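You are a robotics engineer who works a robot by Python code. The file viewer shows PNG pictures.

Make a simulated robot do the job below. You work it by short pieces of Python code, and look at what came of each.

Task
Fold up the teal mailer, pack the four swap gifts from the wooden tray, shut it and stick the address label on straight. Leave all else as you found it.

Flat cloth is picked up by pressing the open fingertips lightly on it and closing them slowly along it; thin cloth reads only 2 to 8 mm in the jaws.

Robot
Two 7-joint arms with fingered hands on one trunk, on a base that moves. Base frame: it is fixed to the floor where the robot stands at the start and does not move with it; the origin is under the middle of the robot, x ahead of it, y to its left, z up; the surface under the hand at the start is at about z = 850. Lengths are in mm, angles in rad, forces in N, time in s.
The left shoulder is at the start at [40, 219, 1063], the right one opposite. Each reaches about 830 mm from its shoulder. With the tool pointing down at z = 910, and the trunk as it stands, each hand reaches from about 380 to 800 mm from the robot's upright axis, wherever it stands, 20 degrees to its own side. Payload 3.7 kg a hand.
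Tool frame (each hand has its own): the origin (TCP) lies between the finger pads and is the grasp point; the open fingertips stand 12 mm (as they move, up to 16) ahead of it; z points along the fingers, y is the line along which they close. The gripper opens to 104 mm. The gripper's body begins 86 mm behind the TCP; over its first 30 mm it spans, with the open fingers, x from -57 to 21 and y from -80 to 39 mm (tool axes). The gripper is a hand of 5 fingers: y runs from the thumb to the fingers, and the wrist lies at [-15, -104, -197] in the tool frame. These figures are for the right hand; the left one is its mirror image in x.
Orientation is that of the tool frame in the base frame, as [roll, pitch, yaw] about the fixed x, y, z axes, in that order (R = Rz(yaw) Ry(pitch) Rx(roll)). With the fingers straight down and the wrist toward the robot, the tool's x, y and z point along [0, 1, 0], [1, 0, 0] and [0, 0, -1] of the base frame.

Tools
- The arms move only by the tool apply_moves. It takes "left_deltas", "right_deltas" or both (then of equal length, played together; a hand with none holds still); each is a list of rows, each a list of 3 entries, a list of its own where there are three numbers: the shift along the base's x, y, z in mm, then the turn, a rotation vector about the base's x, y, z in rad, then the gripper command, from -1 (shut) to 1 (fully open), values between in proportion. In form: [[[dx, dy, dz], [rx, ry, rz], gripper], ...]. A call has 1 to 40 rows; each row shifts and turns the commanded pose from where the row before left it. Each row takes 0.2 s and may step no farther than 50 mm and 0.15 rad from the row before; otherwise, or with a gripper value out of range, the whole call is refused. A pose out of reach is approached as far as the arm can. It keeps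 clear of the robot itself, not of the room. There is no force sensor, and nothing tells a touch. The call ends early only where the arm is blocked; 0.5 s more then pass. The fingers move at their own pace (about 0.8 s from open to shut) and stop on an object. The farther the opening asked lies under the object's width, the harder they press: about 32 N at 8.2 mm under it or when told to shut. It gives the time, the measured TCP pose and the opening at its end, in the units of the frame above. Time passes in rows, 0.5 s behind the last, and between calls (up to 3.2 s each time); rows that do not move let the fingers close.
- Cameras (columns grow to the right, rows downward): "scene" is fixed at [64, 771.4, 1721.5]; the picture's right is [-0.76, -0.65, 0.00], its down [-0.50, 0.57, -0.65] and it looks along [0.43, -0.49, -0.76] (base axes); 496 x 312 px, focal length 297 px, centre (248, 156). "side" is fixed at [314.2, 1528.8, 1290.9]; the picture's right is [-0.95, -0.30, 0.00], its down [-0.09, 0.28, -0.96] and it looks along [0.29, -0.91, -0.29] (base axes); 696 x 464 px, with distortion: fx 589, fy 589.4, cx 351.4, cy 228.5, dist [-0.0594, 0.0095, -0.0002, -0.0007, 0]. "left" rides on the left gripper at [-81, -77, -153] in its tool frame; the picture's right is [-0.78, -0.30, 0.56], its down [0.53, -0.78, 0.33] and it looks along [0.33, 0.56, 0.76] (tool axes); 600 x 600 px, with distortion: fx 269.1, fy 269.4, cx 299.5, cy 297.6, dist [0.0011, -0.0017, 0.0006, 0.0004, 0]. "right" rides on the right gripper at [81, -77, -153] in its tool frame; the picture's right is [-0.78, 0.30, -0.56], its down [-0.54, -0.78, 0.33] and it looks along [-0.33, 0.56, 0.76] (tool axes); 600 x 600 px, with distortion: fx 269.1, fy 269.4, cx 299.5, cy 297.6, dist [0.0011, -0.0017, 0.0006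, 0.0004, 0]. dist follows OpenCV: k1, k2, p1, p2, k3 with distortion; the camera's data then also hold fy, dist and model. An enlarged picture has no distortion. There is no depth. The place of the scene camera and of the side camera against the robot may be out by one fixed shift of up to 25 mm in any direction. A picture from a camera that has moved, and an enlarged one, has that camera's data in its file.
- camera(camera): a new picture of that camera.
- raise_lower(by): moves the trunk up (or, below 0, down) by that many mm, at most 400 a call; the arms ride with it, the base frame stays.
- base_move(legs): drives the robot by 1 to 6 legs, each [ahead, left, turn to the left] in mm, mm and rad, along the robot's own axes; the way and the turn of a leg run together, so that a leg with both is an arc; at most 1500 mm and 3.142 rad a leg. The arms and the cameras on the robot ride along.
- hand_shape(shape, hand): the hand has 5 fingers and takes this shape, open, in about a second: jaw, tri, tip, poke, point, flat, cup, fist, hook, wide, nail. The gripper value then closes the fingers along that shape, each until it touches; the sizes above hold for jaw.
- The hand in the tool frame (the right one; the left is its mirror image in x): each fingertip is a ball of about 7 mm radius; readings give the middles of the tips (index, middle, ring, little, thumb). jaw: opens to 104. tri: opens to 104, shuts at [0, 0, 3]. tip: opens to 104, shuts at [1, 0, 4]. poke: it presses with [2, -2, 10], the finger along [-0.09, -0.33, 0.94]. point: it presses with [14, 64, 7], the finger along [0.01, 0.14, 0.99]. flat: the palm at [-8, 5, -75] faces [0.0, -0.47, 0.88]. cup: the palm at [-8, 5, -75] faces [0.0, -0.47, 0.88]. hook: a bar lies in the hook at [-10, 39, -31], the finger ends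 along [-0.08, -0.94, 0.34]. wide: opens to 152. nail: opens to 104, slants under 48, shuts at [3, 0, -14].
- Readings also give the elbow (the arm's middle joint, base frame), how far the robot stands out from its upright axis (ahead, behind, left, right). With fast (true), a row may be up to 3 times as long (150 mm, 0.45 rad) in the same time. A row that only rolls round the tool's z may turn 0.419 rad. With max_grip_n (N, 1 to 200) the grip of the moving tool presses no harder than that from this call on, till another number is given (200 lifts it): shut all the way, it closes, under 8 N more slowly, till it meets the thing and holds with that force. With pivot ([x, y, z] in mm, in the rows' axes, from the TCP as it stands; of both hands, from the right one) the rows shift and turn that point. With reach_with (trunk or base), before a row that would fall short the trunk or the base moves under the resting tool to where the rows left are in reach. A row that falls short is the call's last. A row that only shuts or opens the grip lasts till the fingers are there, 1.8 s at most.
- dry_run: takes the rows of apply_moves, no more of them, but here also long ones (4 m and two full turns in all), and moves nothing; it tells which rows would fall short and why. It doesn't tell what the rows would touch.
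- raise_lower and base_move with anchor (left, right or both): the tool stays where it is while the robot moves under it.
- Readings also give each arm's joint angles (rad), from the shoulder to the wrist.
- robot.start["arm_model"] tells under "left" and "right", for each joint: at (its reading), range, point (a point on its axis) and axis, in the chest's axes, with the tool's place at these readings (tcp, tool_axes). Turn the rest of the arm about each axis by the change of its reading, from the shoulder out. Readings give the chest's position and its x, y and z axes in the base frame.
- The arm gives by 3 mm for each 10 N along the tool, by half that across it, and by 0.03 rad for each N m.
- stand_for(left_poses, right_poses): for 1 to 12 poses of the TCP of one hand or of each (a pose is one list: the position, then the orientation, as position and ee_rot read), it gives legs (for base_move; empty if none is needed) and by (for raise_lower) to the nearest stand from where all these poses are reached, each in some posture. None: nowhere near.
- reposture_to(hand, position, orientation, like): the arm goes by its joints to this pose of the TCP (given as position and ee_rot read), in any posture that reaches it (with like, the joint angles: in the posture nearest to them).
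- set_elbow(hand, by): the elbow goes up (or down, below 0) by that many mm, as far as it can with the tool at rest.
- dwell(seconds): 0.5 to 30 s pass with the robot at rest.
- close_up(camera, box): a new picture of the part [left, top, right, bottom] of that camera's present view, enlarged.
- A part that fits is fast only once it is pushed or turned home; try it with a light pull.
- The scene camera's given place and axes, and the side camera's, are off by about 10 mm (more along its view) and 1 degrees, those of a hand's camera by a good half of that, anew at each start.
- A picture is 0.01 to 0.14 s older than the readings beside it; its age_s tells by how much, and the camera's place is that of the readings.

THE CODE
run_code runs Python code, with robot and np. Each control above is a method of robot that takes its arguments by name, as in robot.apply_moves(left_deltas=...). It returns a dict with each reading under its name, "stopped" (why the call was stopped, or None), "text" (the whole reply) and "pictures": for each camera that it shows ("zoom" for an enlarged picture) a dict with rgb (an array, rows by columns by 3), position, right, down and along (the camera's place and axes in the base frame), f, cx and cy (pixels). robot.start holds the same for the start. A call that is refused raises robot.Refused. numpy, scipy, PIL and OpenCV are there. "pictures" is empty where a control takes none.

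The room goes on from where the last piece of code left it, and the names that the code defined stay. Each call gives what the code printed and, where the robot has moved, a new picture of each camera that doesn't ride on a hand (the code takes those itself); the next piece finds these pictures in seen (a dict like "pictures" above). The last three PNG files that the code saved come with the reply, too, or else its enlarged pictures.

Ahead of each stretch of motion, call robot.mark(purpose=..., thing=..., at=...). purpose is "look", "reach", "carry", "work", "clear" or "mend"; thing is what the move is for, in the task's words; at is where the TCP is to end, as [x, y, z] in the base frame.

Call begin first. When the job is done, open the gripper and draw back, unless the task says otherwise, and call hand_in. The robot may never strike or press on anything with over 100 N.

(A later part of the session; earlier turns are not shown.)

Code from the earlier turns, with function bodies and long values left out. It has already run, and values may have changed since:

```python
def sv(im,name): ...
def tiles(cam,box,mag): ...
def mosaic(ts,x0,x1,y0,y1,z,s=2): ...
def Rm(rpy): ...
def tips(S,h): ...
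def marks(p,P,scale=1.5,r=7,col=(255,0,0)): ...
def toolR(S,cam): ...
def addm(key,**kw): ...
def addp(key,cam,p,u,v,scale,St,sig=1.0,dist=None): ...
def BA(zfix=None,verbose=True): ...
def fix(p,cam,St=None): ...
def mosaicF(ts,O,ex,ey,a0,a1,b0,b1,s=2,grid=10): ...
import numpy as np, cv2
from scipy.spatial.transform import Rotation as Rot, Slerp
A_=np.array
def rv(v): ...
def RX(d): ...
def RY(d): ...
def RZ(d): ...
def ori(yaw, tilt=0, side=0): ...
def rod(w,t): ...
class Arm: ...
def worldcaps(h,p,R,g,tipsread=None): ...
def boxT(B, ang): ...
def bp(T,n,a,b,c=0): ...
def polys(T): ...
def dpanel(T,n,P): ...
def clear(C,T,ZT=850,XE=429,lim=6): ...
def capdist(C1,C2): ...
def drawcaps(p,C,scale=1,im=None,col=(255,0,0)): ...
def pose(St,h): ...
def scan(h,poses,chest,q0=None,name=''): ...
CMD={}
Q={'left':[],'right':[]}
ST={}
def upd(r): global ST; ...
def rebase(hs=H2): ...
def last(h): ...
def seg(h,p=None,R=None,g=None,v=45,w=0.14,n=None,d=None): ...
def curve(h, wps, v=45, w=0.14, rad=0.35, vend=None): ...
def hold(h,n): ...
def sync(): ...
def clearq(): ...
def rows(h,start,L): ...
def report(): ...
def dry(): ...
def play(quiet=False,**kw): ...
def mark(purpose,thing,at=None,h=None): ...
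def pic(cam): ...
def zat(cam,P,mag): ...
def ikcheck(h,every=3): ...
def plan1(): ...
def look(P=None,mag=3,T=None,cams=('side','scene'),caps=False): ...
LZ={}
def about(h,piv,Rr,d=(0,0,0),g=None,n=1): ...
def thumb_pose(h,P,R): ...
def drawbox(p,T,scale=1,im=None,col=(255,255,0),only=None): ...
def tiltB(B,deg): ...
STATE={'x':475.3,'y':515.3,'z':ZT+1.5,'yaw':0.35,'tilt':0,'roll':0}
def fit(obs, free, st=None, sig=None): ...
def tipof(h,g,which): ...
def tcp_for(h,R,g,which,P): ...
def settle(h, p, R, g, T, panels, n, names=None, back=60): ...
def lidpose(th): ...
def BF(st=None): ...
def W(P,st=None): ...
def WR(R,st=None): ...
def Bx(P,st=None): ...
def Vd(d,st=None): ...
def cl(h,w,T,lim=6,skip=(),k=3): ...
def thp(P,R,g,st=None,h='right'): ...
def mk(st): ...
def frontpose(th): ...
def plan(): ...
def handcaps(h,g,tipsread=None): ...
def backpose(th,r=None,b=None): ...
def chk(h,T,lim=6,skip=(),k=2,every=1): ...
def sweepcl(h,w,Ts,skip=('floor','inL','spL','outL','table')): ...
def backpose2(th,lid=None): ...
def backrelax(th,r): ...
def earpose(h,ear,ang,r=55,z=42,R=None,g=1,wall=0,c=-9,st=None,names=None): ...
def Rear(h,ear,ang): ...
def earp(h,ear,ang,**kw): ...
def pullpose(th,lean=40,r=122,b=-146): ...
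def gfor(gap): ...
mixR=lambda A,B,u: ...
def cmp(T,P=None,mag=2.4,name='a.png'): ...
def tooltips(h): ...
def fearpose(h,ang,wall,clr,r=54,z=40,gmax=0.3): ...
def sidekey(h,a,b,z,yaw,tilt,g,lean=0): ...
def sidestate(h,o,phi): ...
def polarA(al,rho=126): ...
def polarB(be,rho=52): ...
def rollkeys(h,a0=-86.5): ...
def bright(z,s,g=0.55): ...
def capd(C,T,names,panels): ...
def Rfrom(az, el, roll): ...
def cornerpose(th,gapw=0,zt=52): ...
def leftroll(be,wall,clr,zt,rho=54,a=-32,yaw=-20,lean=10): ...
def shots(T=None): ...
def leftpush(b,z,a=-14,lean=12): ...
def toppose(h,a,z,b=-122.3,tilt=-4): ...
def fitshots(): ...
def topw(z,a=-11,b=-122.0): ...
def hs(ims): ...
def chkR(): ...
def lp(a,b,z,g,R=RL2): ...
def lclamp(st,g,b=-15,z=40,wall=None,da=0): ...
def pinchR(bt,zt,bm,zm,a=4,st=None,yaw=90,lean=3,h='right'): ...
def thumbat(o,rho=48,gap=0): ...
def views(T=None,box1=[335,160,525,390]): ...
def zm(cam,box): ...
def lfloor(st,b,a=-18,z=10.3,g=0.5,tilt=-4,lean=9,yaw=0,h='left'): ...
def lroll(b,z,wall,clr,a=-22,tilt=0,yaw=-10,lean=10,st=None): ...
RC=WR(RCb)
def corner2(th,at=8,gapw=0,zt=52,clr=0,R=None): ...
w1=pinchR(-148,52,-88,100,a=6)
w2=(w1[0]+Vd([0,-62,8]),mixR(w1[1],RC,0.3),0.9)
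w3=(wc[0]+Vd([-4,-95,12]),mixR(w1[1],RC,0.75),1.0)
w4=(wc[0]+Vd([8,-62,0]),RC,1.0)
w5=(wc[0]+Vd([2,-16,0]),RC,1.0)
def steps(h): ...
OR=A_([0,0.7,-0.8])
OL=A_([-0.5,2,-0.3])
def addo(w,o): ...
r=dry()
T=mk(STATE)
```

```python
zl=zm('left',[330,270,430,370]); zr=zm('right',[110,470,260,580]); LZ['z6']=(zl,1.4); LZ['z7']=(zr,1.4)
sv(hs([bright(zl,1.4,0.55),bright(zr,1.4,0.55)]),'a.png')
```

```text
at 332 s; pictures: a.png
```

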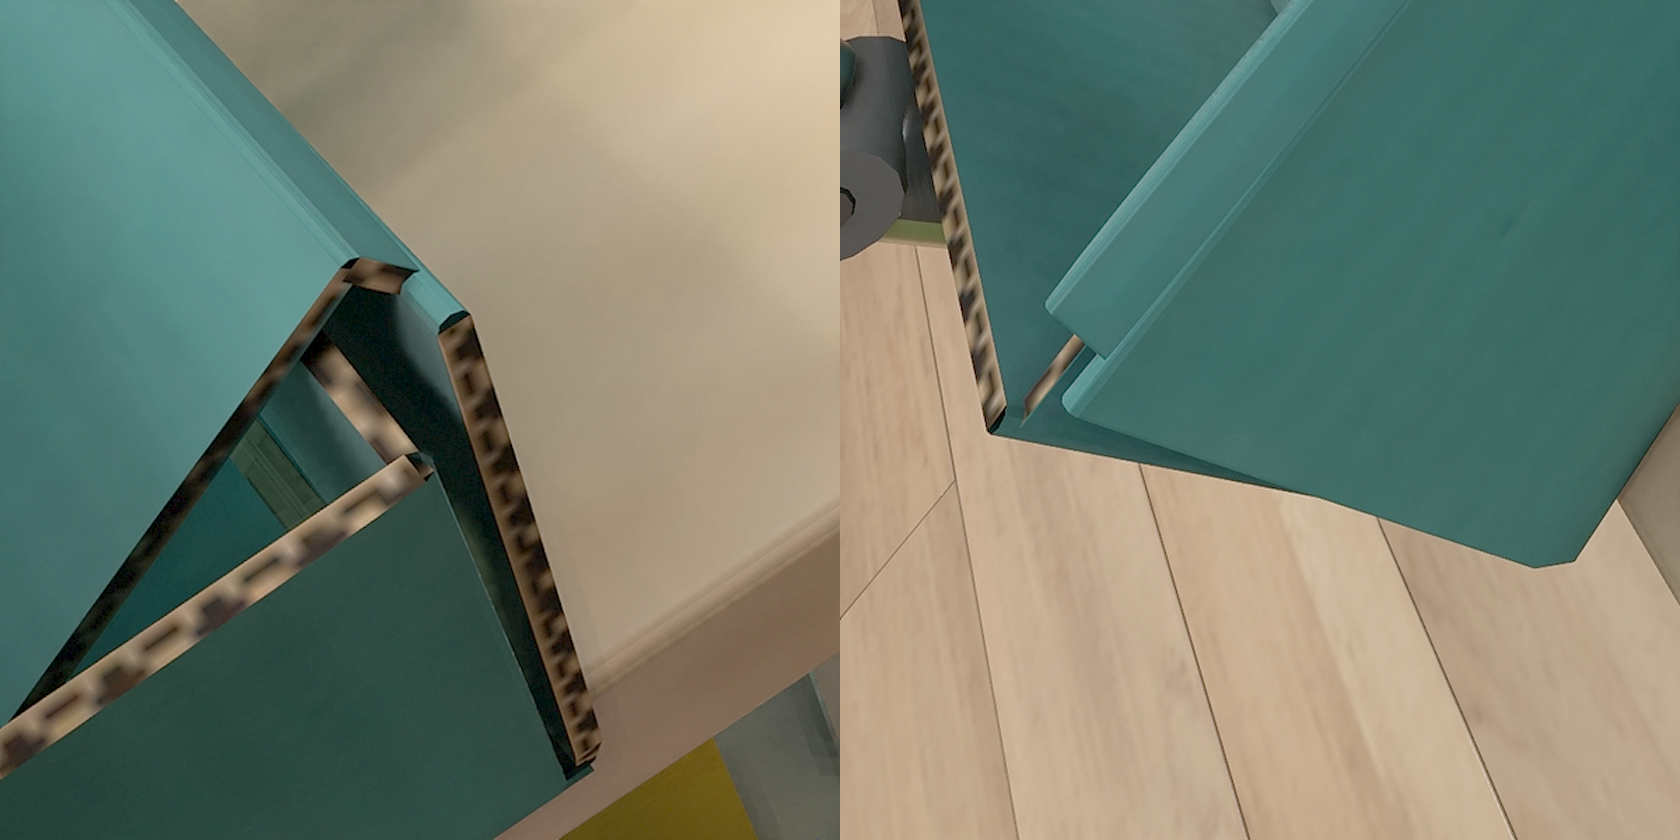

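```python
obs=[('z1',259,823,'floor',60,119.2),('z1',384,838,'floor',26.5,119.2),('z1',584,866,'floor',-26.5,119.2),('z1',791,826,'feL',-138.5,200,0),('z1',64,734,'beL',138.5,200,0),('z1',183,548,'back',156.4,122.6,0),('z1',373,452,'inR',76,-280.6,-1.5),
 ('z6',588,758,'outR',-83,-125.7,0),('z6',456,323,'outR',-83,-200.8,0),('z6',352,273,'spR',-79,-207.6,0),('z6',418,466,'front',-156.4,-122.6,0),
 ('z7',1535-840,567,'outR',-83,-125.7,-1.5),('z7',1068-840,410,'outR',-83,-200.8,-1),('z7',1048-840,305,'spR',-79,-207.6,-1.5),('z7',996-840,420,'front',-156.4,-122.6,0),('r',1453-900,537,'outR',83,-125.7,-1.5),('r',1323-900,65,'flR',286,-180,0),('r',1153-900,80,'lid',315.4,-114.5,0)]
s=fit(obs,['x','y','yaw','outR','spR','inR','front','back','lid'],STATE,sig={'x':50,'y':50,'yaw':30})
STATE.update(s); T=mk(STATE)
print(Bx(tips(ST,'left')).round(1)); print(Bx(tips(ST,'right')).round(1))
for n,a,b in [('outR',0,-200.8),('spR',0,-207.6),('inR',0,-280.6),('feR',-151,-175),('beR',151,-175)]: print(n,Bx(bp(T,n,a,b)).round(1))
```

```text
{'x': 507.3, 'y': 496.4, 'yaw': 0.1, 'outR': 86.7, 'spR': 32.5, 'inR': 96.2, 'front': 84.1, 'back': 90.9, 'lid': -0.2} res [0.2 0.4 0.2 0.6 0.4 3.  0.6 1.6 1.2 0.8 1.1 4.7 1.9 2.6 1.2 3.  0.1 0.7]
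[[-21.6 -82.9  63.2]
 [-18.4 -66.1  60.2]
 [-14.4 -50.5  62.1]
 [-10.5 -32.9  70.7]
 [-95.8 -64.4  52.9]]
[[  89.4 -103.2   70.2]
 [  93.9 -108.7   54.7]
 [  95.5 -118.4   40.7]
 [ 105.4 -136.3   32. ]
 [   2.1 -136.1   51.8]]
outR [  -0.  -130.    76.5]
spR [   0.  -126.6   82.4]
inR [ -0.  -67.2  40. ]
feR [ -36.5 -122.6   76.1]
beR [  28.  -122.6   70.3]
at 332 s; pictures: none, as the robot has not moved
```

```python
clearq()
pL,RL,gL=last('left'); pR,RR,gR=last('right')
seg('left',pL+Vd([3.2,0.5,1.0]),RL,gL-0.04,n=2); hold('left',1)
seg('right',pR+Vd([0,2.2,0]),RR,gR,n=1); hold('right',2)
mark('work','front wall: push upright',h='left'); play(max_grip_n=13)
def zc():
    zl=zm('left',[330,270,430,370]); zr=zm('right',[110,470,260,580]); LZ['z6']=(zl,1.4); LZ['z7']=(zr,1.4)
    sv(hs([bright(zl,1.4,0.55),bright(zr,1.4,0.55)]),'b.png')
    z1=zm('side',[370,190,500,320]); LZ['z1']=(z1,1.9); sv(drawbox(z1,mk(STATE),1.9,bright(z1,1.9,0.7)),'a.png')
    print(Bx(tips(ST,'left')).round(1)); print(Bx(tips(ST,'right')).round(1))
STATE.update(front=88,outR=89); zc()
```

```text
l at [453.  427.1 911.1] off [-1.  -1.7  1.6] [0.4 0.1 0.2] w 47.9 q [ 1.63  0.27 -1.54  1.98  0.85 -1.42  1.63] elb [350.4, 791.4, 1080.2]
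r at [550.9 373.4 908.6] off [-0.2 -2.8  0.4] [ 0.2  0.1 -0.2] w 84.4 q [ 1.14  0.93 -1.26  1.41 -0.46  0.73  2.92] elb [236.2, 45.6, 981.5]
t 333.3 stopped None chest [4.3, 501.9, 1060.8]
[[-26.2 -80.9  62.8]
 [-21.1 -64.7  60.4]
 [-22.7 -48.5  61.1]
 [-18.5 -30.2  70.6]
 [-84.2 -64.5  54.8]]
[[  90.7 -101.3   68.9]
 [  91.3 -106.5   53.8]
 [  92.3 -116.9   39.9]
 [ 100.3 -133.    31.2]
 [  -0.7 -135.2   50.8]]
at 333 s; pictures: scene, side, b.png, a.png
```

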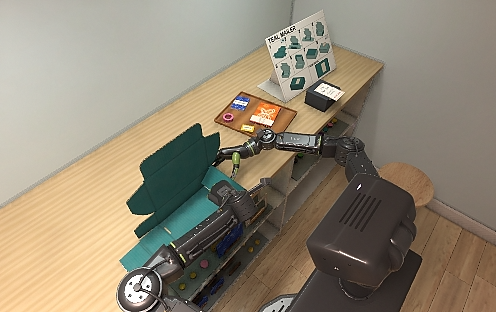

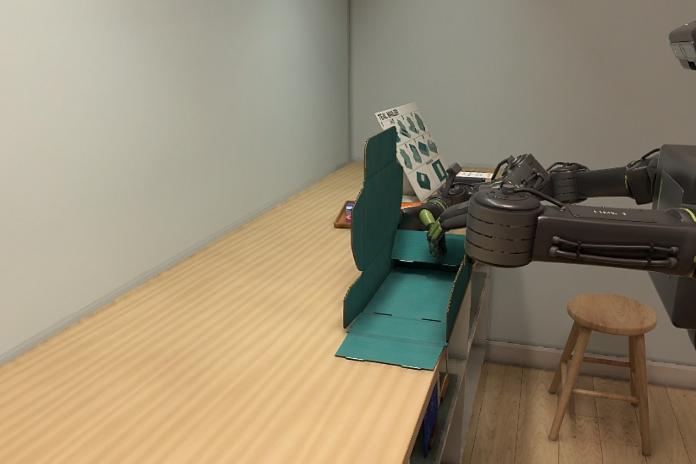

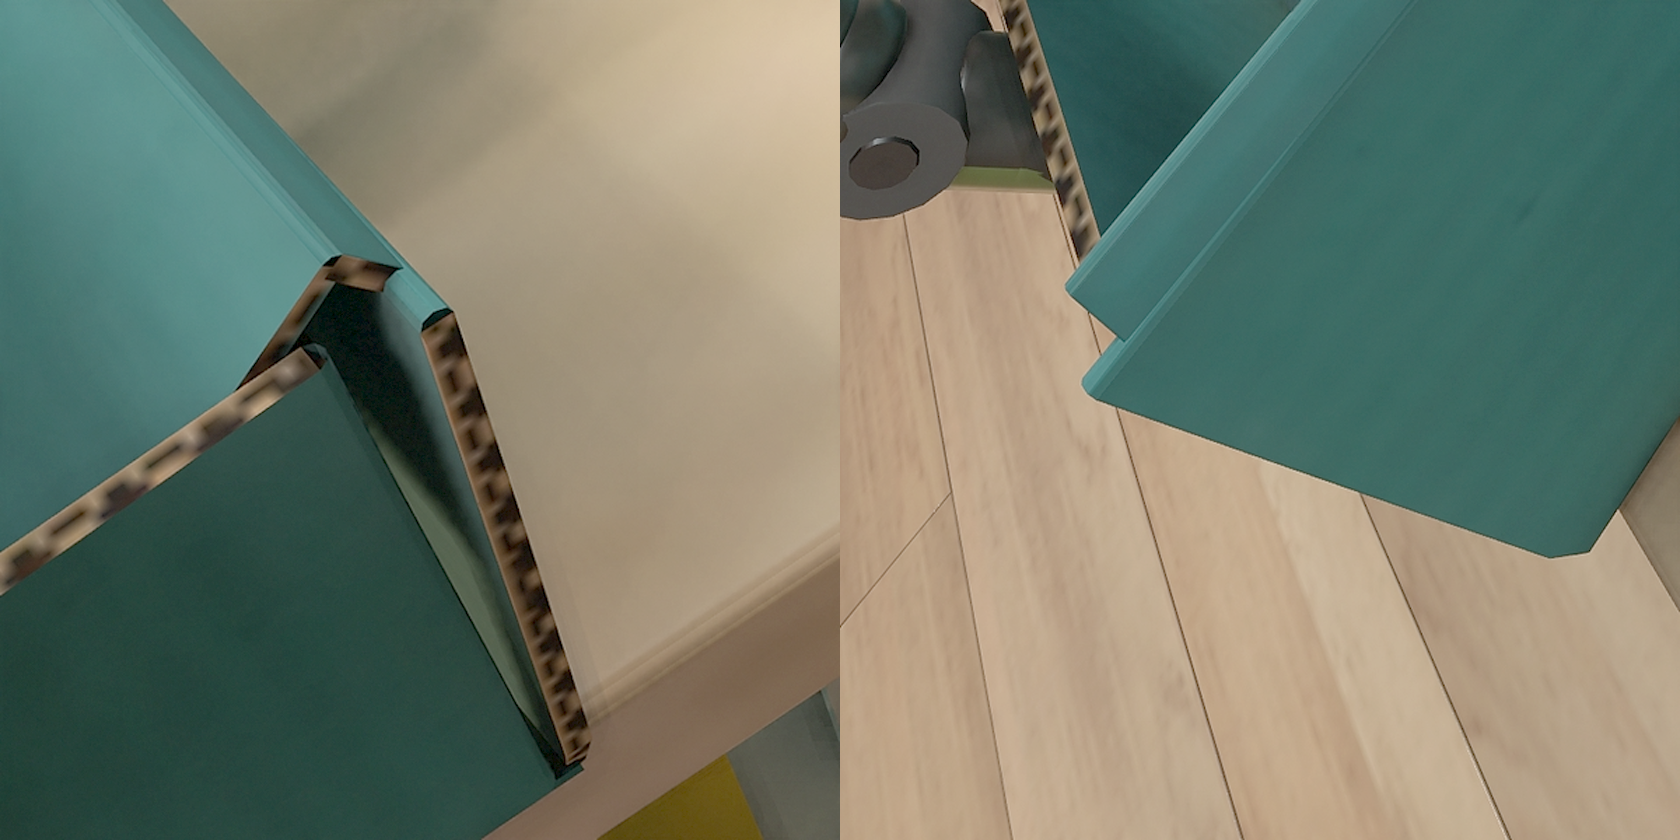

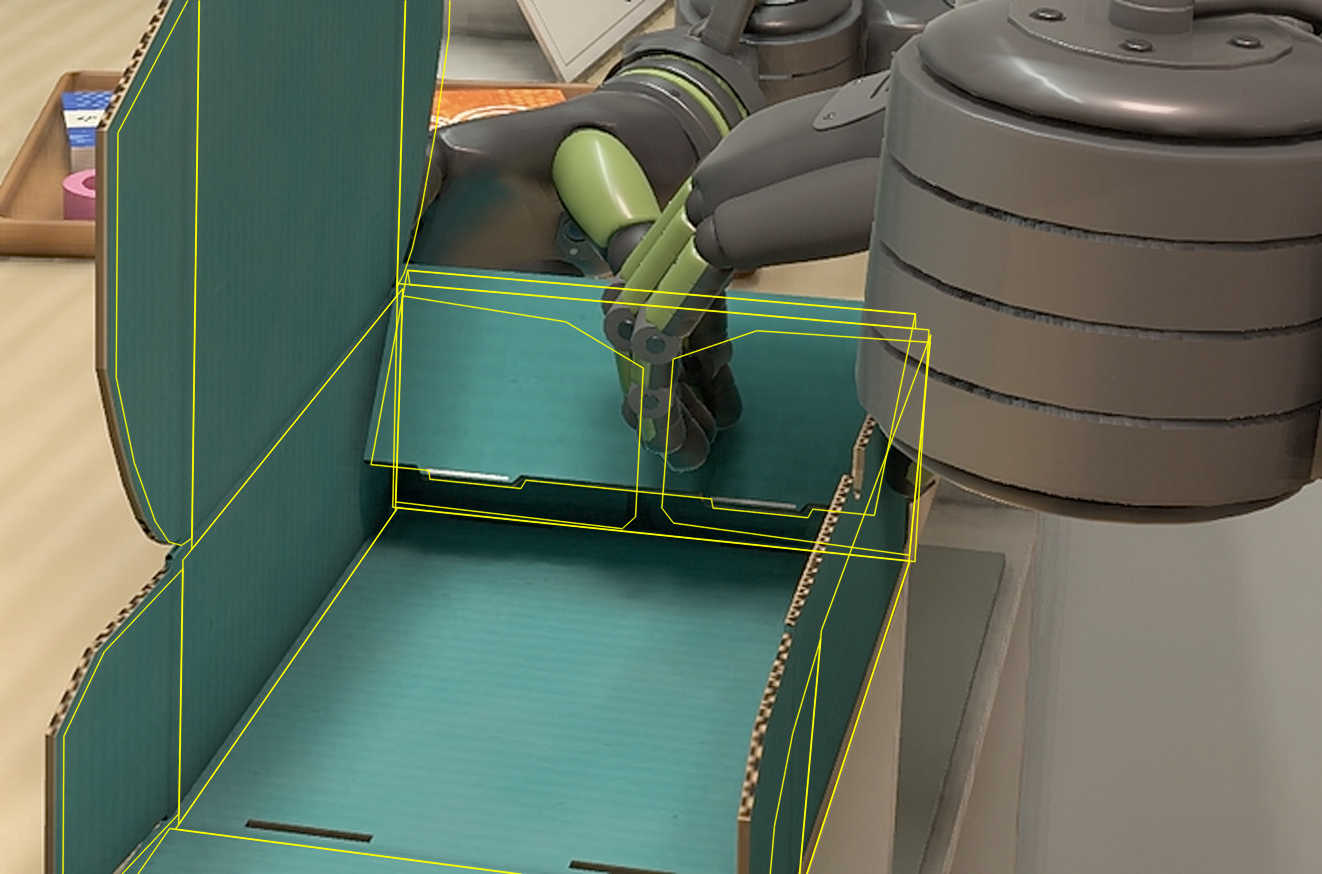

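```python
STATE.update(x=508.3,y=495.3,yaw=-0.1,front=90,back=90); clearq()
for b,z,tilt,wall in [(-80.5,57,7.5,87),(-83,50.5,6.5,87),(-88,44,5.5,87),(-94,38.5,4.5,87),(-100,33.5,3.5,87),(-105,27.5,3,87)]:
    w=lroll(b,z,wall,0,a=-19,tilt=tilt); seg('left',*addo(w,OL),n=1); print(round(w[2],2),w[0].round(1))
hold('left',1); print(CMD['left'][0],CMD['left'][2],steps('left'))
r=dry(); assert 'every row' in r['text']
mark('work','inner wall on the right: fold it down against the ears',h='left'); play(max_grip_n=7)
STATE.update(outR=90,spR=45,inR=127); zc()
```

```text
0.19 [453.  427.9 903.8]
0.18 [453.2 425.3 898. ]
0.18 [453.1 420.3 892.2]
0.17 [453.4 414.3 887.4]
0.16 [453.6 408.3 883.1]
0.16 [453.6 403.3 877.4]
[454.04 428.8  909.51] 0.14999999999999938 (np.float64(7.72956772760491), np.float64(0.01745329251994332))
7 rows: every row is in reach
left fingertips at the last pose, as now bent (base frame): [[480.0, 393.0, 877.0], [486.0, 409.0, 874.0], [484.0, 426.0, 875.0], [490.0, 443.0, 884.0], [422.0, 409.0, 873.0]]
l at [452.7 403.4 877.6] off [-0.4 -1.9  0.5] [ 0.2 -0.1  0.4] w 56.1 q [ 1.57  0.18 -1.56  1.86  0.88 -1.4   1.61] elb [356.5, 765.1, 1061.8]
r at [550.9 373.2 908.2] off [-0.2 -3.  -0. ] [ 0.2  0.1 -0.1] w 90.8 q [ 1.14  0.93 -1.26  1.41 -0.46  0.73  2.92] elb [236.2, 45.6, 981.5]
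t 335.3 stopped None chest [4.2, 501.8, 1060.8]
[[ -20.4 -104.9   26.9]
 [ -18.6  -88.2   24.1]
 [ -17.3  -71.7   25.8]
 [ -12.5  -54.9   34.5]
 [ -87.8  -87.    23.1]]
[[  90.7 -100.    69.6]
 [  92.6 -105.5   53.6]
 [  97.2 -113.    40.5]
 [ 105.4 -132.3   31.1]
 [  -7.5 -136.1   49.8]]
at 335 s; pictures: scene, side, b.png, a.png
```

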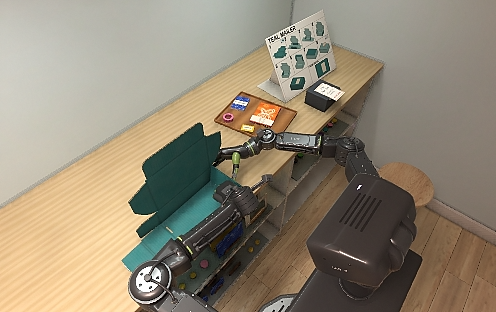

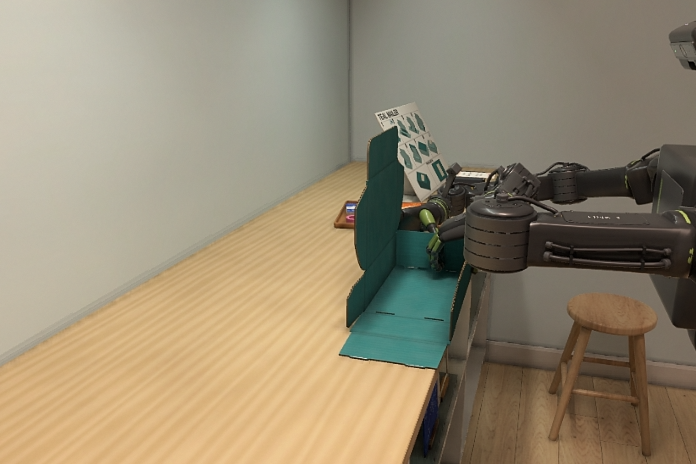

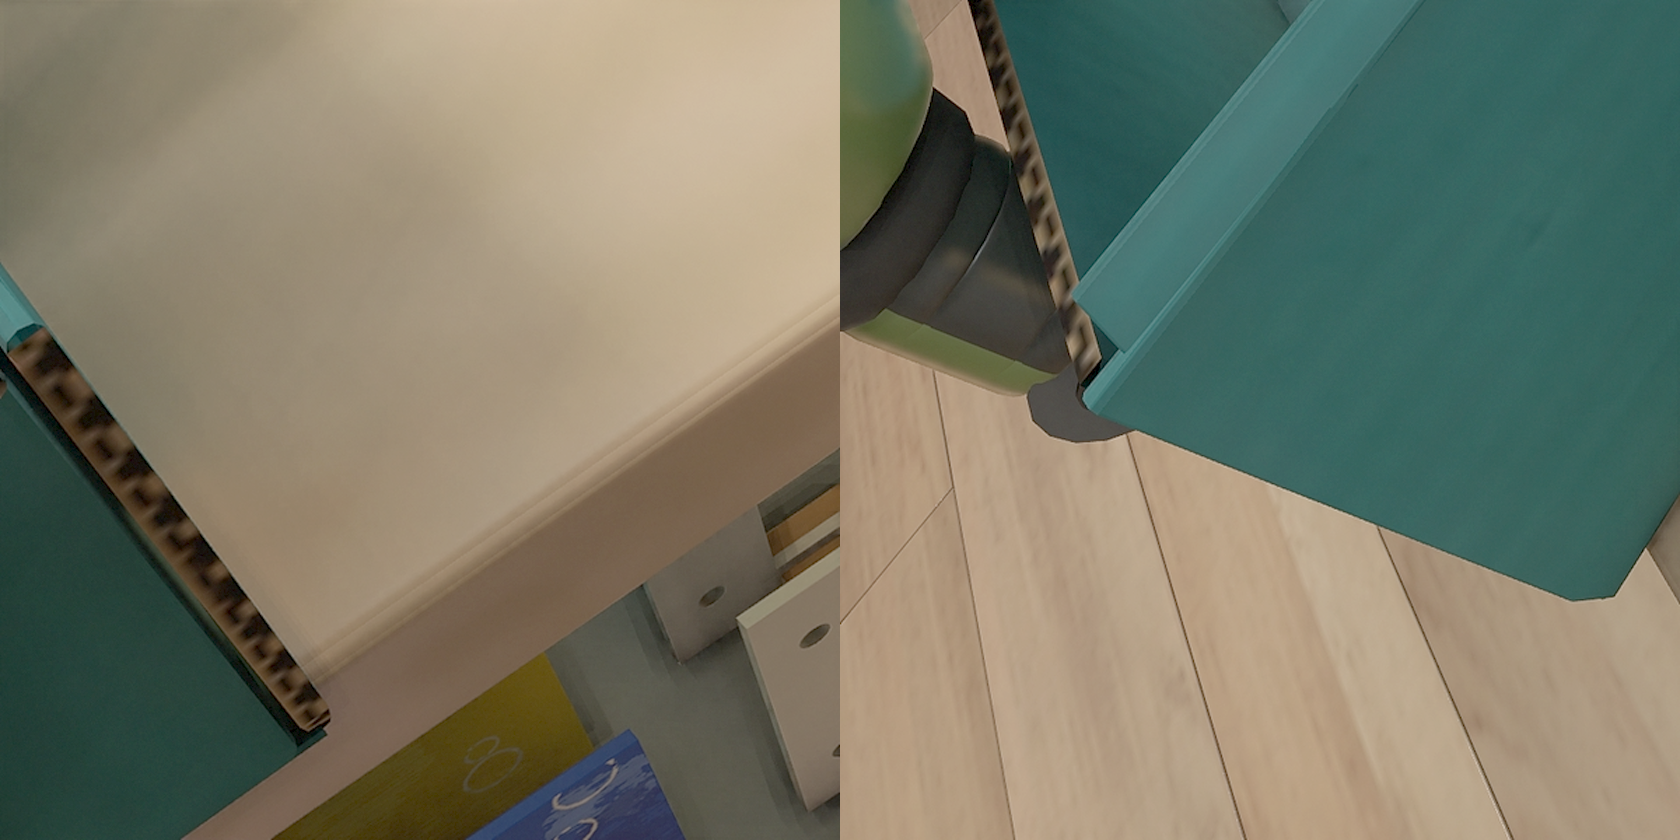

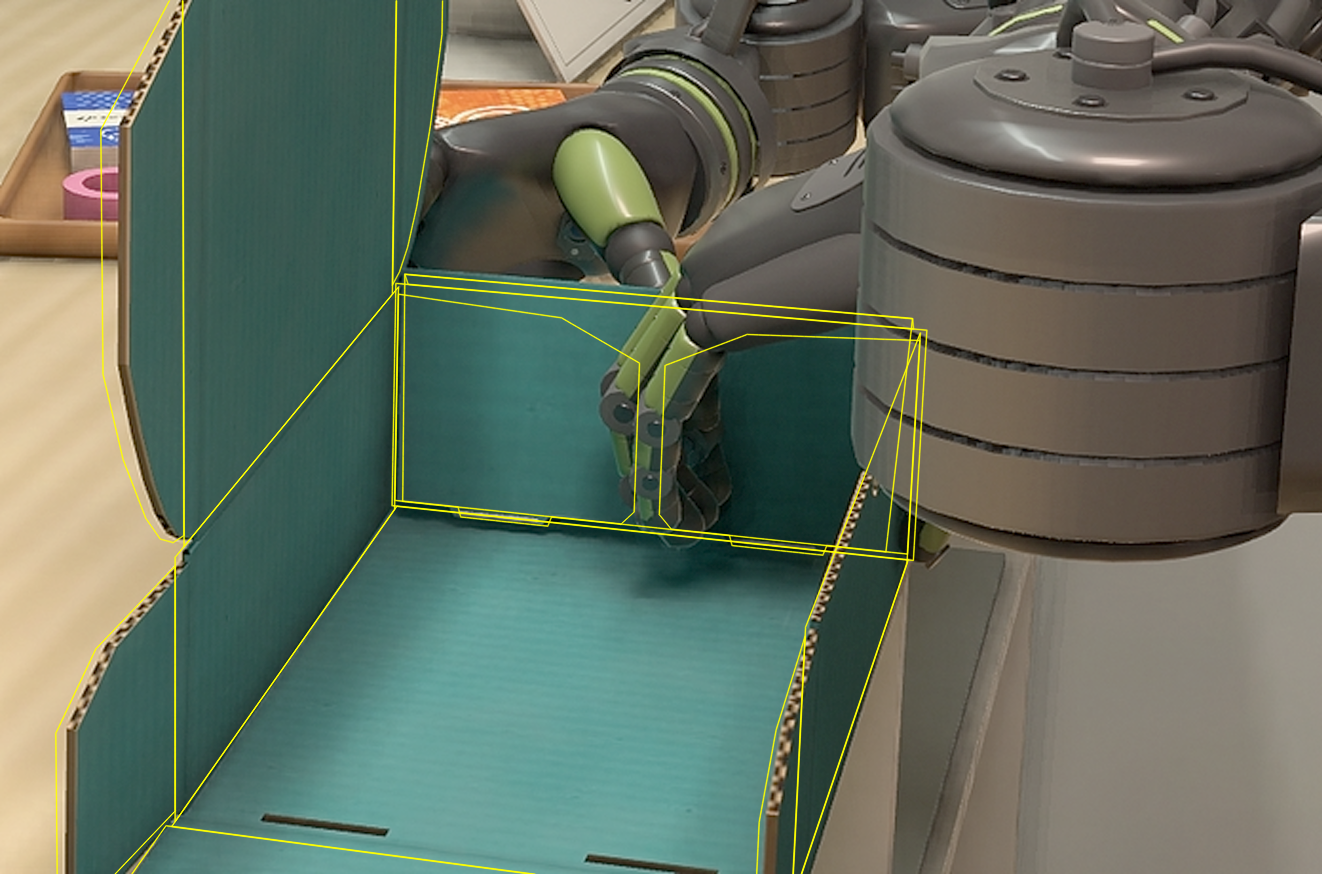

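```python
z=zm('side',[388,222,468,282]); LZ['z5']=(z,1200/z['rgb'].shape[1]); sv(bright(z,LZ['z5'][1],0.55),'a.png')
zl=zm('left',[255,260,385,390]); LZ['z8']=(zl,1.5); pr=pic('right'); LZ['r']=(pr,1.5)
sv(hs([bright(zl,1.5,0.5),drawbox(pr,mk(STATE),1.5,bright(pr,1.5,0.6))]),'b.png')
```

```text
at 335 s; pictures: a.png, b.png
```

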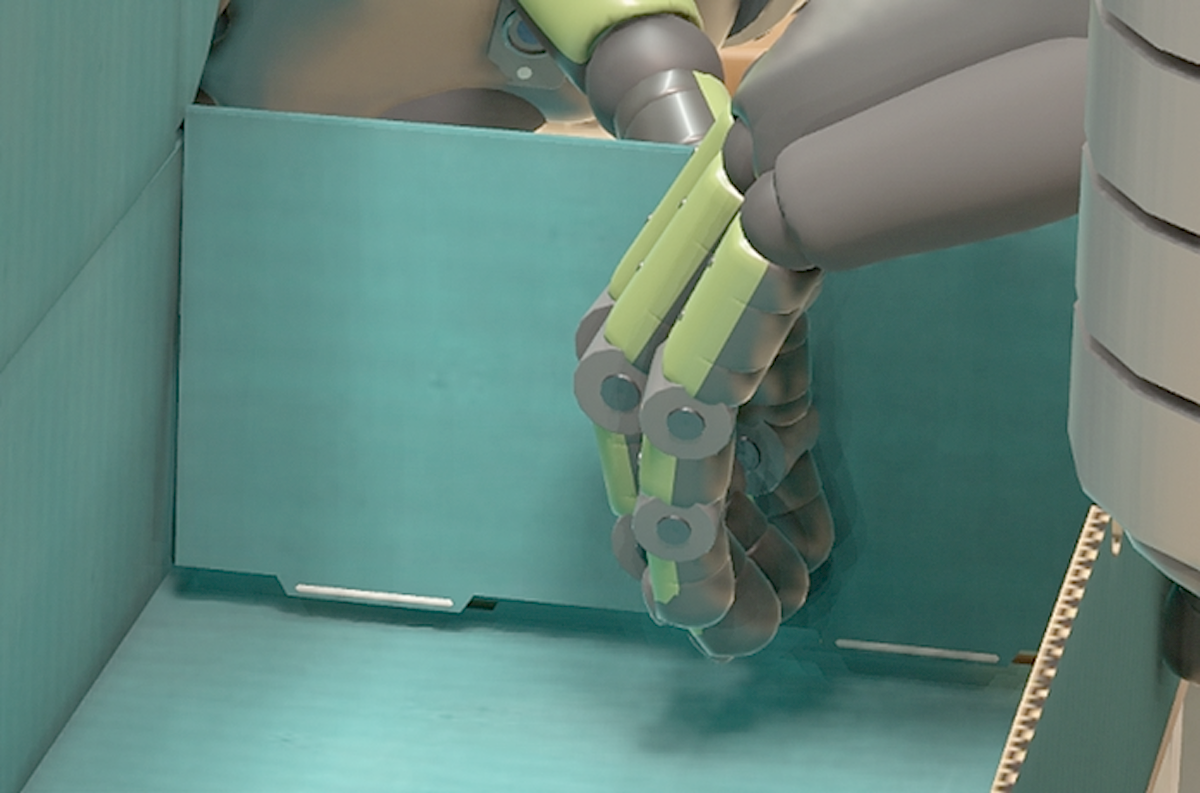

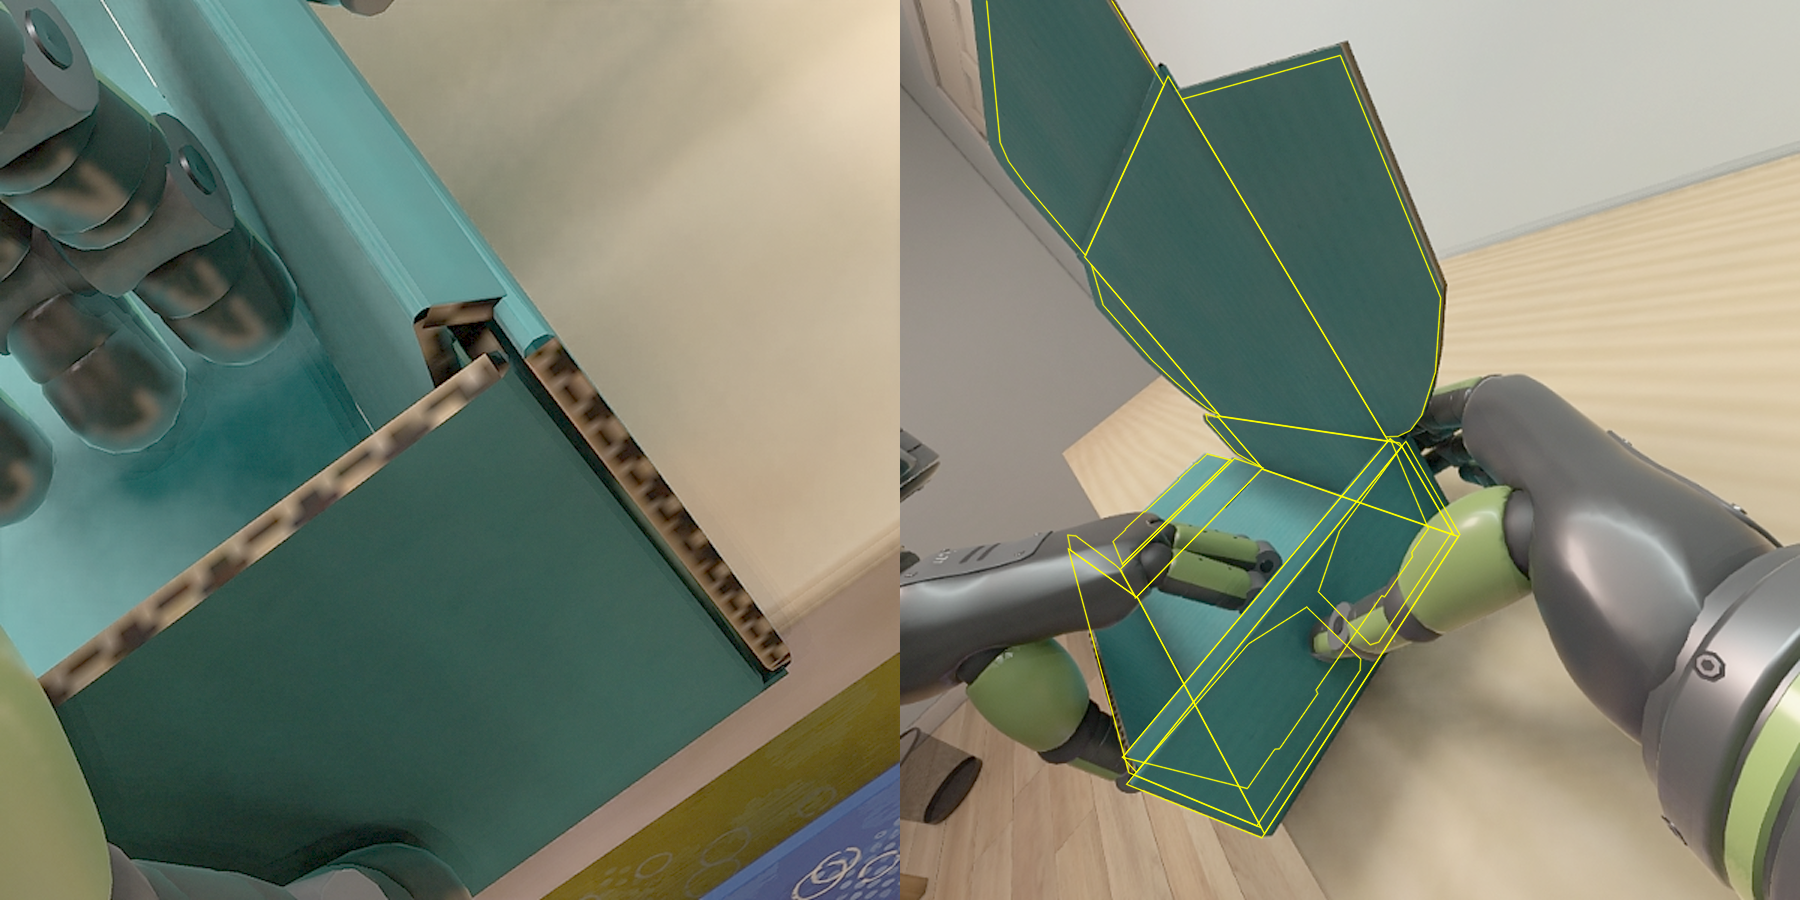

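```python
obs=[('z1',263,817,'floor',60,119.2),('z1',388,832,'floor',26.5,119.2),('z1',587,858,'floor',-26.5,119.2),('z1',771,816,'feL',-138.5,200,0),('z1',70,730,'beL',138.5,200,0),('z1',187,546,'back',156.4,122.6,0),
 ('z8',778,657,'outR',-83,-125.7,0),('z8',542,349,'outR',-83,-200.8,0),('z8',428,318,'spR',-79,-207.6,0),('z8',496,364,'front',-156.4,-122.6,0),('z8',163,97,'inR',31,-282,-2),('z8',360,410,'inR',-31,-282,-2),
 ('z5',496,605,'floor',26.5,-119.2),('z5',462,612,'inR',29,-283.7,-1.5),('z5',287,594,'inR',57,-283.7,-1.5),('z5',175,566,'inR',76,-280.6,-1.5),('z5',187,107,'inR',79,-207.6,-1.5),
 ('r',1272-900,835,'outR',-83,-125.7,-1.5),('r',1345-900,42,'flR',286,-180,0),('r',1164-900,65,'lid',315.4,-114.5,0)]
s=fit(obs,['x','y','yaw','outR','spR','inR','front','back','lid'],STATE,sig={'x':50,'y':50,'yaw':30})
STATE.update(s); T=mk(STATE)
print(Bx(tips(ST,'left')).round(1)); print(Bx(tips(ST,'right')).round(1))
for n,a,b in [('outR',0,-200.8),('spR',0,-207.6),('inR',0,-280.6),('inR',0,-283.7)]: print(n,Bx(bp(T,n,a,b)).round(1))
```

```text
{'x': 508.3, 'y': 491.4, 'yaw': 0.4, 'outR': 89.7, 'spR': 49.7, 'inR': 119.6, 'front': 89.6, 'back': 90.9, 'lid': -0.5} res [0.2 0.4 0.3 0.3 0.3 2.  2.6 0.3 0.2 0.2 2.2 0.5 0.4 0.1 0.4 0.3 1.1 3.6 0.9 1.5]
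[[ -21.4 -100.8   26.9]
 [ -19.5  -84.2   24.1]
 [ -18.   -67.7   25.8]
 [ -13.   -50.9   34.5]
 [ -88.7  -82.3   23.1]]
[[  89.7  -97.    69.6]
 [  91.6 -102.5   53.6]
 [  96.1 -110.1   40.5]
 [ 104.1 -129.5   31.1]
 [  -8.8 -132.2   49.8]]
outR [   0.  -126.1   76.6]
spR [   0.  -120.9   81. ]
inR [  -0.  -106.9    9.4]
inR [  -0.  -106.4    6.3]
at 335 s; pictures: none, as the robot has not moved
```

```python
clearq()
for b,z,tilt,wall,clr in [(-105.5,24.5,3,88,0),(-109.5,21,2.5,88,0),(-112.5,18,2,88,0.5),(-112.8,13.5,2,88,1)]:
    w=lroll(b,z,wall,clr,a=-19.5,tilt=tilt); seg('left',*addo(w,OL),n=1); print(round(w[2],2),w[0].round(1),cl('left',w,mk(dict(STATE,spR=60,inR=120)),k=6))
hold('left',1)
seg('left',d=A_([0,0,-10.5]),n=2)
print(steps('left'))
r=dry(); assert 'every row' in r['text']
mark('work','inner wall on the right: press out against the ears',h='left'); play()
def zd():
    z=zm('side',[388,222,468,282]); LZ['z5']=(z,1200/z['rgb'].shape[1]); sv(bright(z,LZ['z5'][1],0.55),'a.png')
    zl=zm('left',[225,240,355,370]); LZ['z8']=(zl,1.5); pr=pic('right'); LZ['r']=(pr,1.5)
    sv(hs([bright(zl,1.5,0.5),drawbox(pr,mk(STATE),1.5,bright(pr,1.5,0.6))]),'b.png')
    print(Bx(tips(ST,'left')).round(1)); print(Bx(tips(ST,'right')).round(1))
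STATE.update(spR=60,inR=120); zd()
```

```text
0.14 [454.5 398.3 874.4] [(0.4, 'thumb', 'front'), (2.5, 'thumbB', 'front'), (5.4, 'index', 'inR')]
0.18 [453.5 394.5 871.2] [(1.4, 'index', 'inR'), (1.5, 'thumbB', 'front'), (2.5, 'indexD', 'inR'), (2.5, 'thumb', 'front'), (4.1, 'index', 'feR'), (5.1, 'indexD', 'feR')]
0.26 [451.5 391.8 868.4] [(-1.6, 'index', 'inR'), (-0.4, 'indexD', 'inR'), (1.1, 'index', 'feR'), (2.2, 'indexD', 'feR'), (2.4, 'thumbB', 'front'), (2.9, 'indexP', 'inR')]
0.31 [450.2 391.7 863.8] [(-1.9, 'index', 'inR'), (-0.7, 'indexD', 'inR'), (-0.6, 'middle', 'floor'), (0.5, 'ring', 'floor'), (0.8, 'index', 'feR'), (2.0, 'indexD', 'feR')]
(np.float64(5.867384502063003), np.float64(0.009548300286028889))
7 rows: every row is in reach
left fingertips at the last pose, as now bent (base frame): [[484.0, 380.0, 852.0], [485.0, 397.0, 849.0], [486.0, 414.0, 851.0], [490.0, 430.0, 860.0], [417.0, 398.0, 850.0]]
l at [451.1 393.4 862.2] off [ 1.4 -0.3  9.2] [-0.  -1.4  0.6] w 67.5 q [ 1.55  0.15 -1.59  1.84  0.84 -1.39  1.65] elb [353.7, 752.7, 1055.6]
r at [550.1 371.7 908.7] off [-1.  -4.5  0.5] [0.2 0.1 0.1] w 90.0 q [ 1.15  0.93 -1.26  1.41 -0.46  0.74  2.92] elb [236.0, 43.0, 982.7]
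t 337.4 stopped None chest [2.4, 502.2, 1060.2]
[[ -17.  -111.6   12. ]
 [ -16.5  -93.5   10.7]
 [ -13.1  -77.6   10.6]
 [ -10.4  -61.1   19.5]
 [ -99.9  -91.3    7.4]]
[[  86.8  -98.3   70.7]
 [  90.7 -103.7   54.1]
 [  95.2 -111.3   41. ]
 [ 103.4 -130.6   31.6]
 [ -10.  -134.7   51.2]]
at 337 s; pictures: scene, side, a.png, b.png
```

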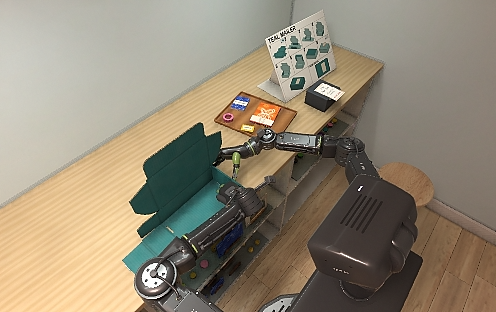

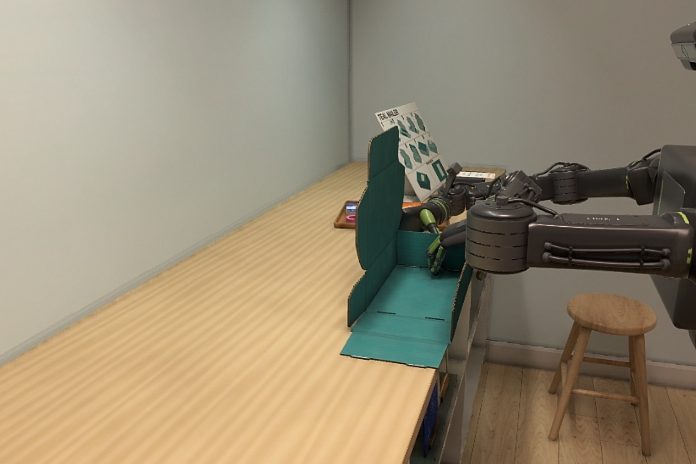

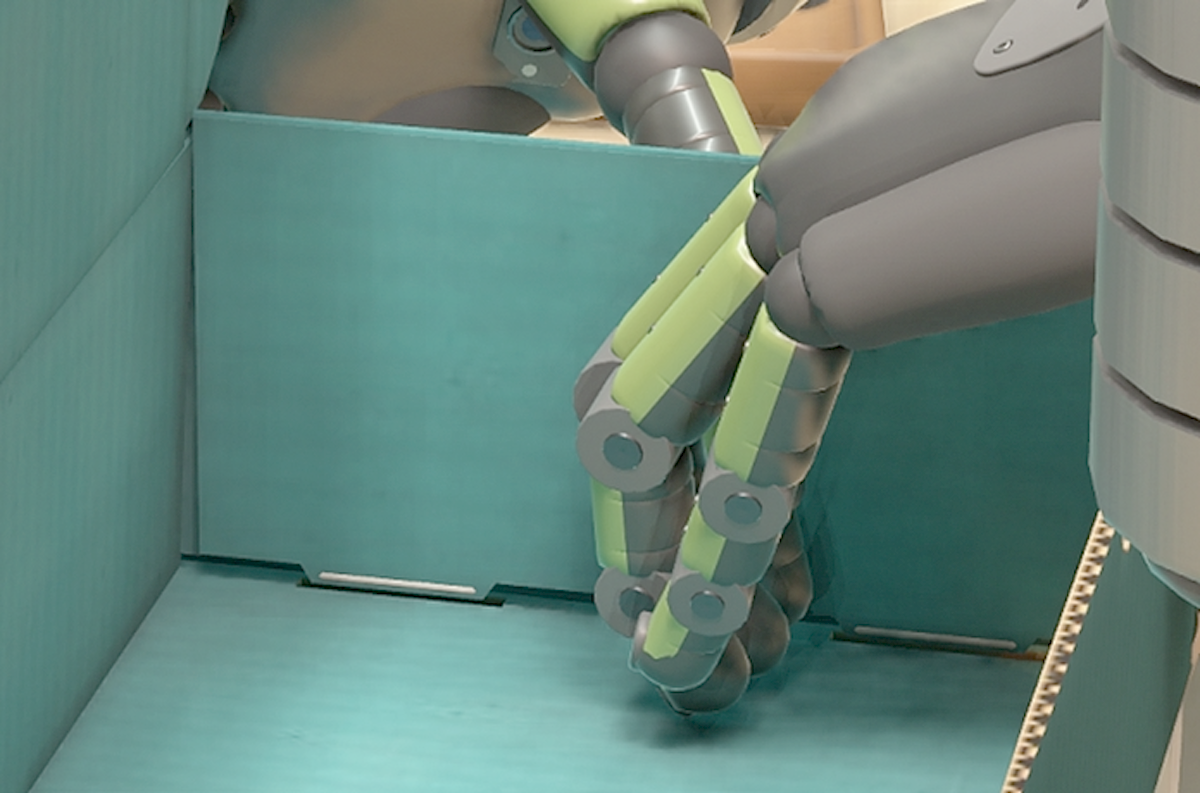

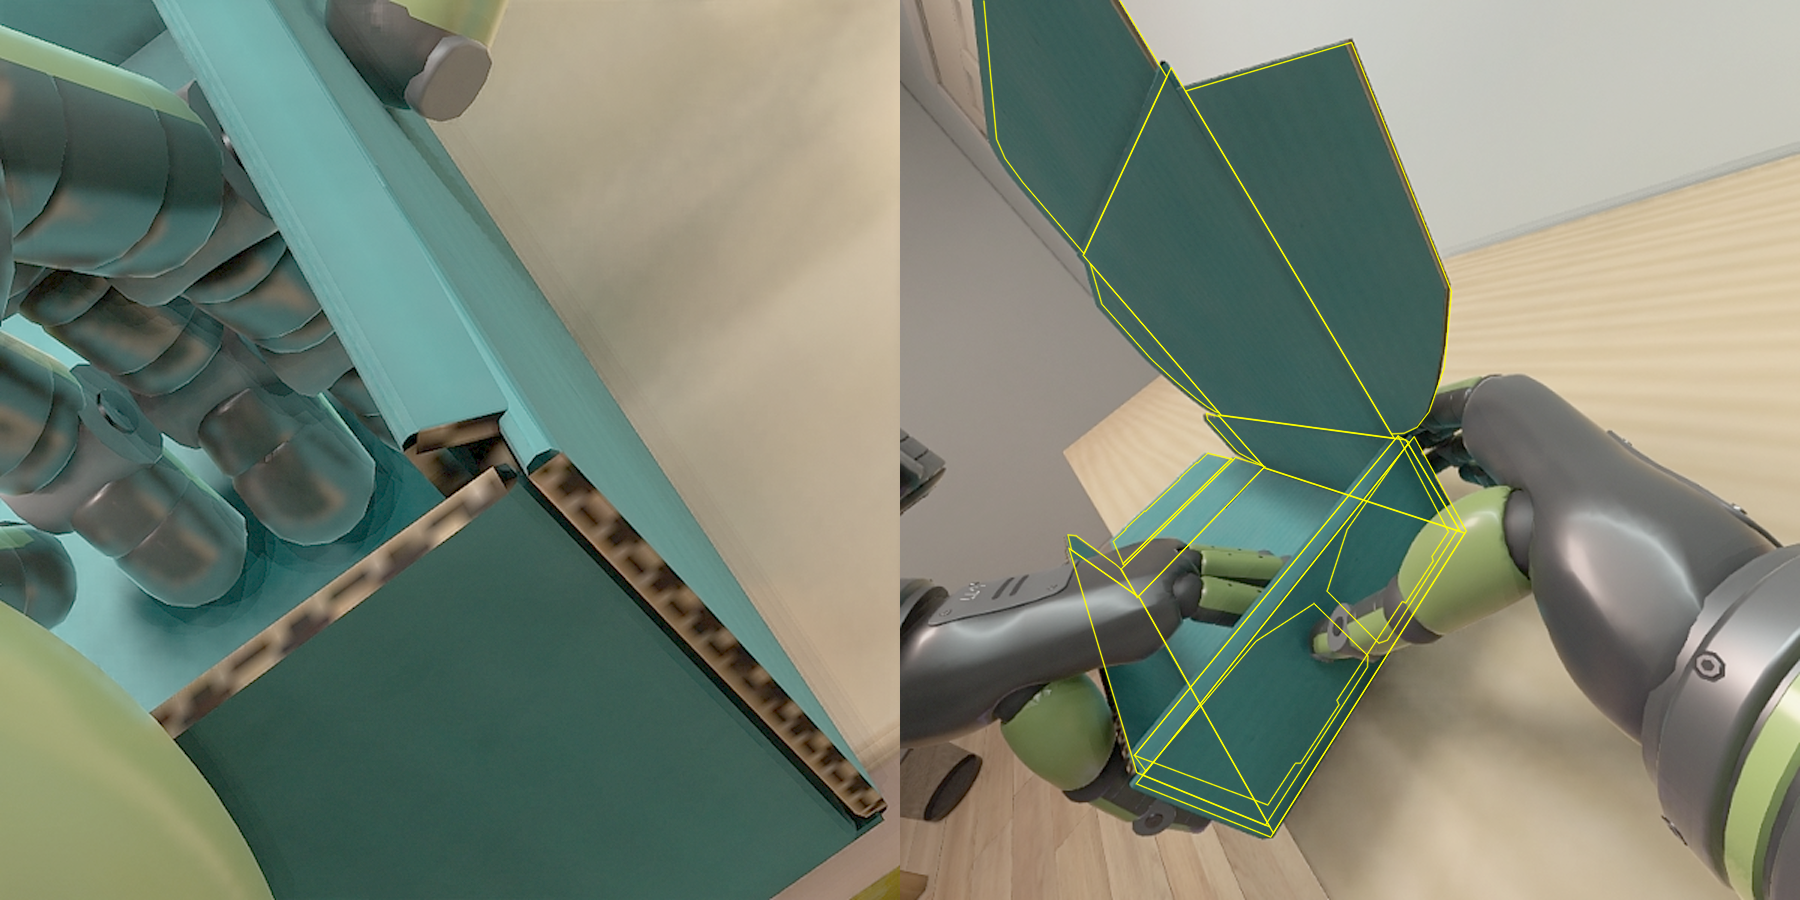

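```python
STATE.update(x=507.2,y=490.8,yaw=0.5,front=90,back=90); T=mk(STATE); clearq()
pR,RR,gR=last('right')
def top2(z,a=26,b=-121.7,tilt=-8,h='right'):
    s=1 if h=='right' else -1
    R=WR(ori(s*90,tilt,s*3)); return tcp_for(h,R,1,'middle',W([a,s*b,z])),R,1.0
wT=addo(top2(100),A_([0,1.6,-0.3]))
seg('right',pR+Vd([7,-6,0]),RR,1.0,n=2)
curve('right',[(pR+Vd([18,-40,2]),RR,1.0),(pR+Vd([18,-85,10]),mixR(RR,wT[1],0.12),1.0),(pR+Vd([-12,-105,42]),mixR(RR,wT[1],0.5),1.0),(wT[0]+Vd([-4,-22,18]),mixR(RR,wT[1],0.9),1.0),wT],v=26,w=0.14,vend=10)
chk('right',T,k=3,lim=12)
CLn=worldcaps('left',last('left')[0]+A_([1,0,9]),*last('left')[1:]); print([round(float(capdist(worldcaps('right',*a),CLn)[0])) for a in Q['right']],capdist(worldcaps('right',*top2(85)),CLn))
print(steps('right'),dry()['text'][:60])
```

```text
0 [555. 373. 908.] 0.86 zmin 875 [(-1.2, 'thumb', 'outR'), (2.1, 'thumb', 'feR'), (3.7, 'indexP', 'flR')]
1 [558. 370. 908.] 1.0 zmin 875 [(2.9, 'thumb', 'outR'), (6.3, 'thumb', 'feR'), (7.5, 'indexP', 'flR')]
2 [566. 346. 910.] 1.0 zmin 877 []
3 [570. 320. 913.] 1.0 zmin 883 []
4 [569. 297. 918.] 1.0 zmin 893 []
5 [563. 288. 925.] 1.0 zmin 905 []
6 [557. 283. 932.] 1.0 zmin 911 [(7.5, 'index', 'flR'), (11.6, 'indexD', 'flR')]
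7 [550. 278. 939.] 1.0 zmin 918 [(4.0, 'index', 'flR'), (6.0, 'indexD', 'flR')]
8 [544. 275. 946.] 1.0 zmin 926 [(7.7, 'middleD', 'flR'), (8.0, 'indexD', 'flR'), (8.6, 'middle', 'flR')]
9 [539. 275. 953.] 1.0 zmin 934 [(1.1, 'middleD', 'flR'), (2.0, 'middleP', 'flR'), (3.3, 'middle', 'flR')]
10 [534. 277. 959.] 1.0 zmin 942 [(-2.5, 'ringD', 'flR'), (-1.4, 'ring', 'flR'), (-1.4, 'ringP', 'flR')]
11 [530. 281. 966.] 1.0 zmin 951 [(-5.8, 'little', 'flR'), (-4.9, 'ringP', 'flR'), (-4.6, 'littleD', 'flR')]
12 [526. 286. 972.] 1.0 zmin 959 [(-6.9, 'littleP', 'flR'), (-5.9, 'littleD', 'flR'), (-2.7, 'little', 'flR')]
13 [522. 291. 976.] 1.0 zmin 961 [(-2.4, 'littleM', 'flR'), (0.2, 'littleP', 'flR'), (3.1, 'littleD', 'flR')]
14 [522. 303. 970.] 1.0 zmin 952 [(-0.5, 'littleM', 'flR'), (5.0, 'littleP', 'flR'), (8.7, 'littleD', 'flR')]
15 [524. 313. 962.] 1.0 zmin 942 [(1.7, 'littleM', 'flR'), (7.2, 'littleP', 'flR'), (10.5, 'littleD', 'flR')]
[15, 19, 44, 73, 101, 116, 113, 106, 99, 91, 82, 71, 61, 51, 38, 31] (np.float64(25.7), 'index', 'indexP')
16 rows: every row is in reach
right fingertips at the last pose, as now bent (base frame): [[517.0, 362.0, 952.0], [534.0, 362.0, 951.0], [550.0, 363.0, 954.0], [567.0, 365.0, 969.0], [524.0, 258.0, 967.0]]
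(np.float64(25.943651729738264), np.float64(0.1396993240554482)) every row is in reach
right fingertips at the last pose, as
at 337 s; pictures: scene, side
```

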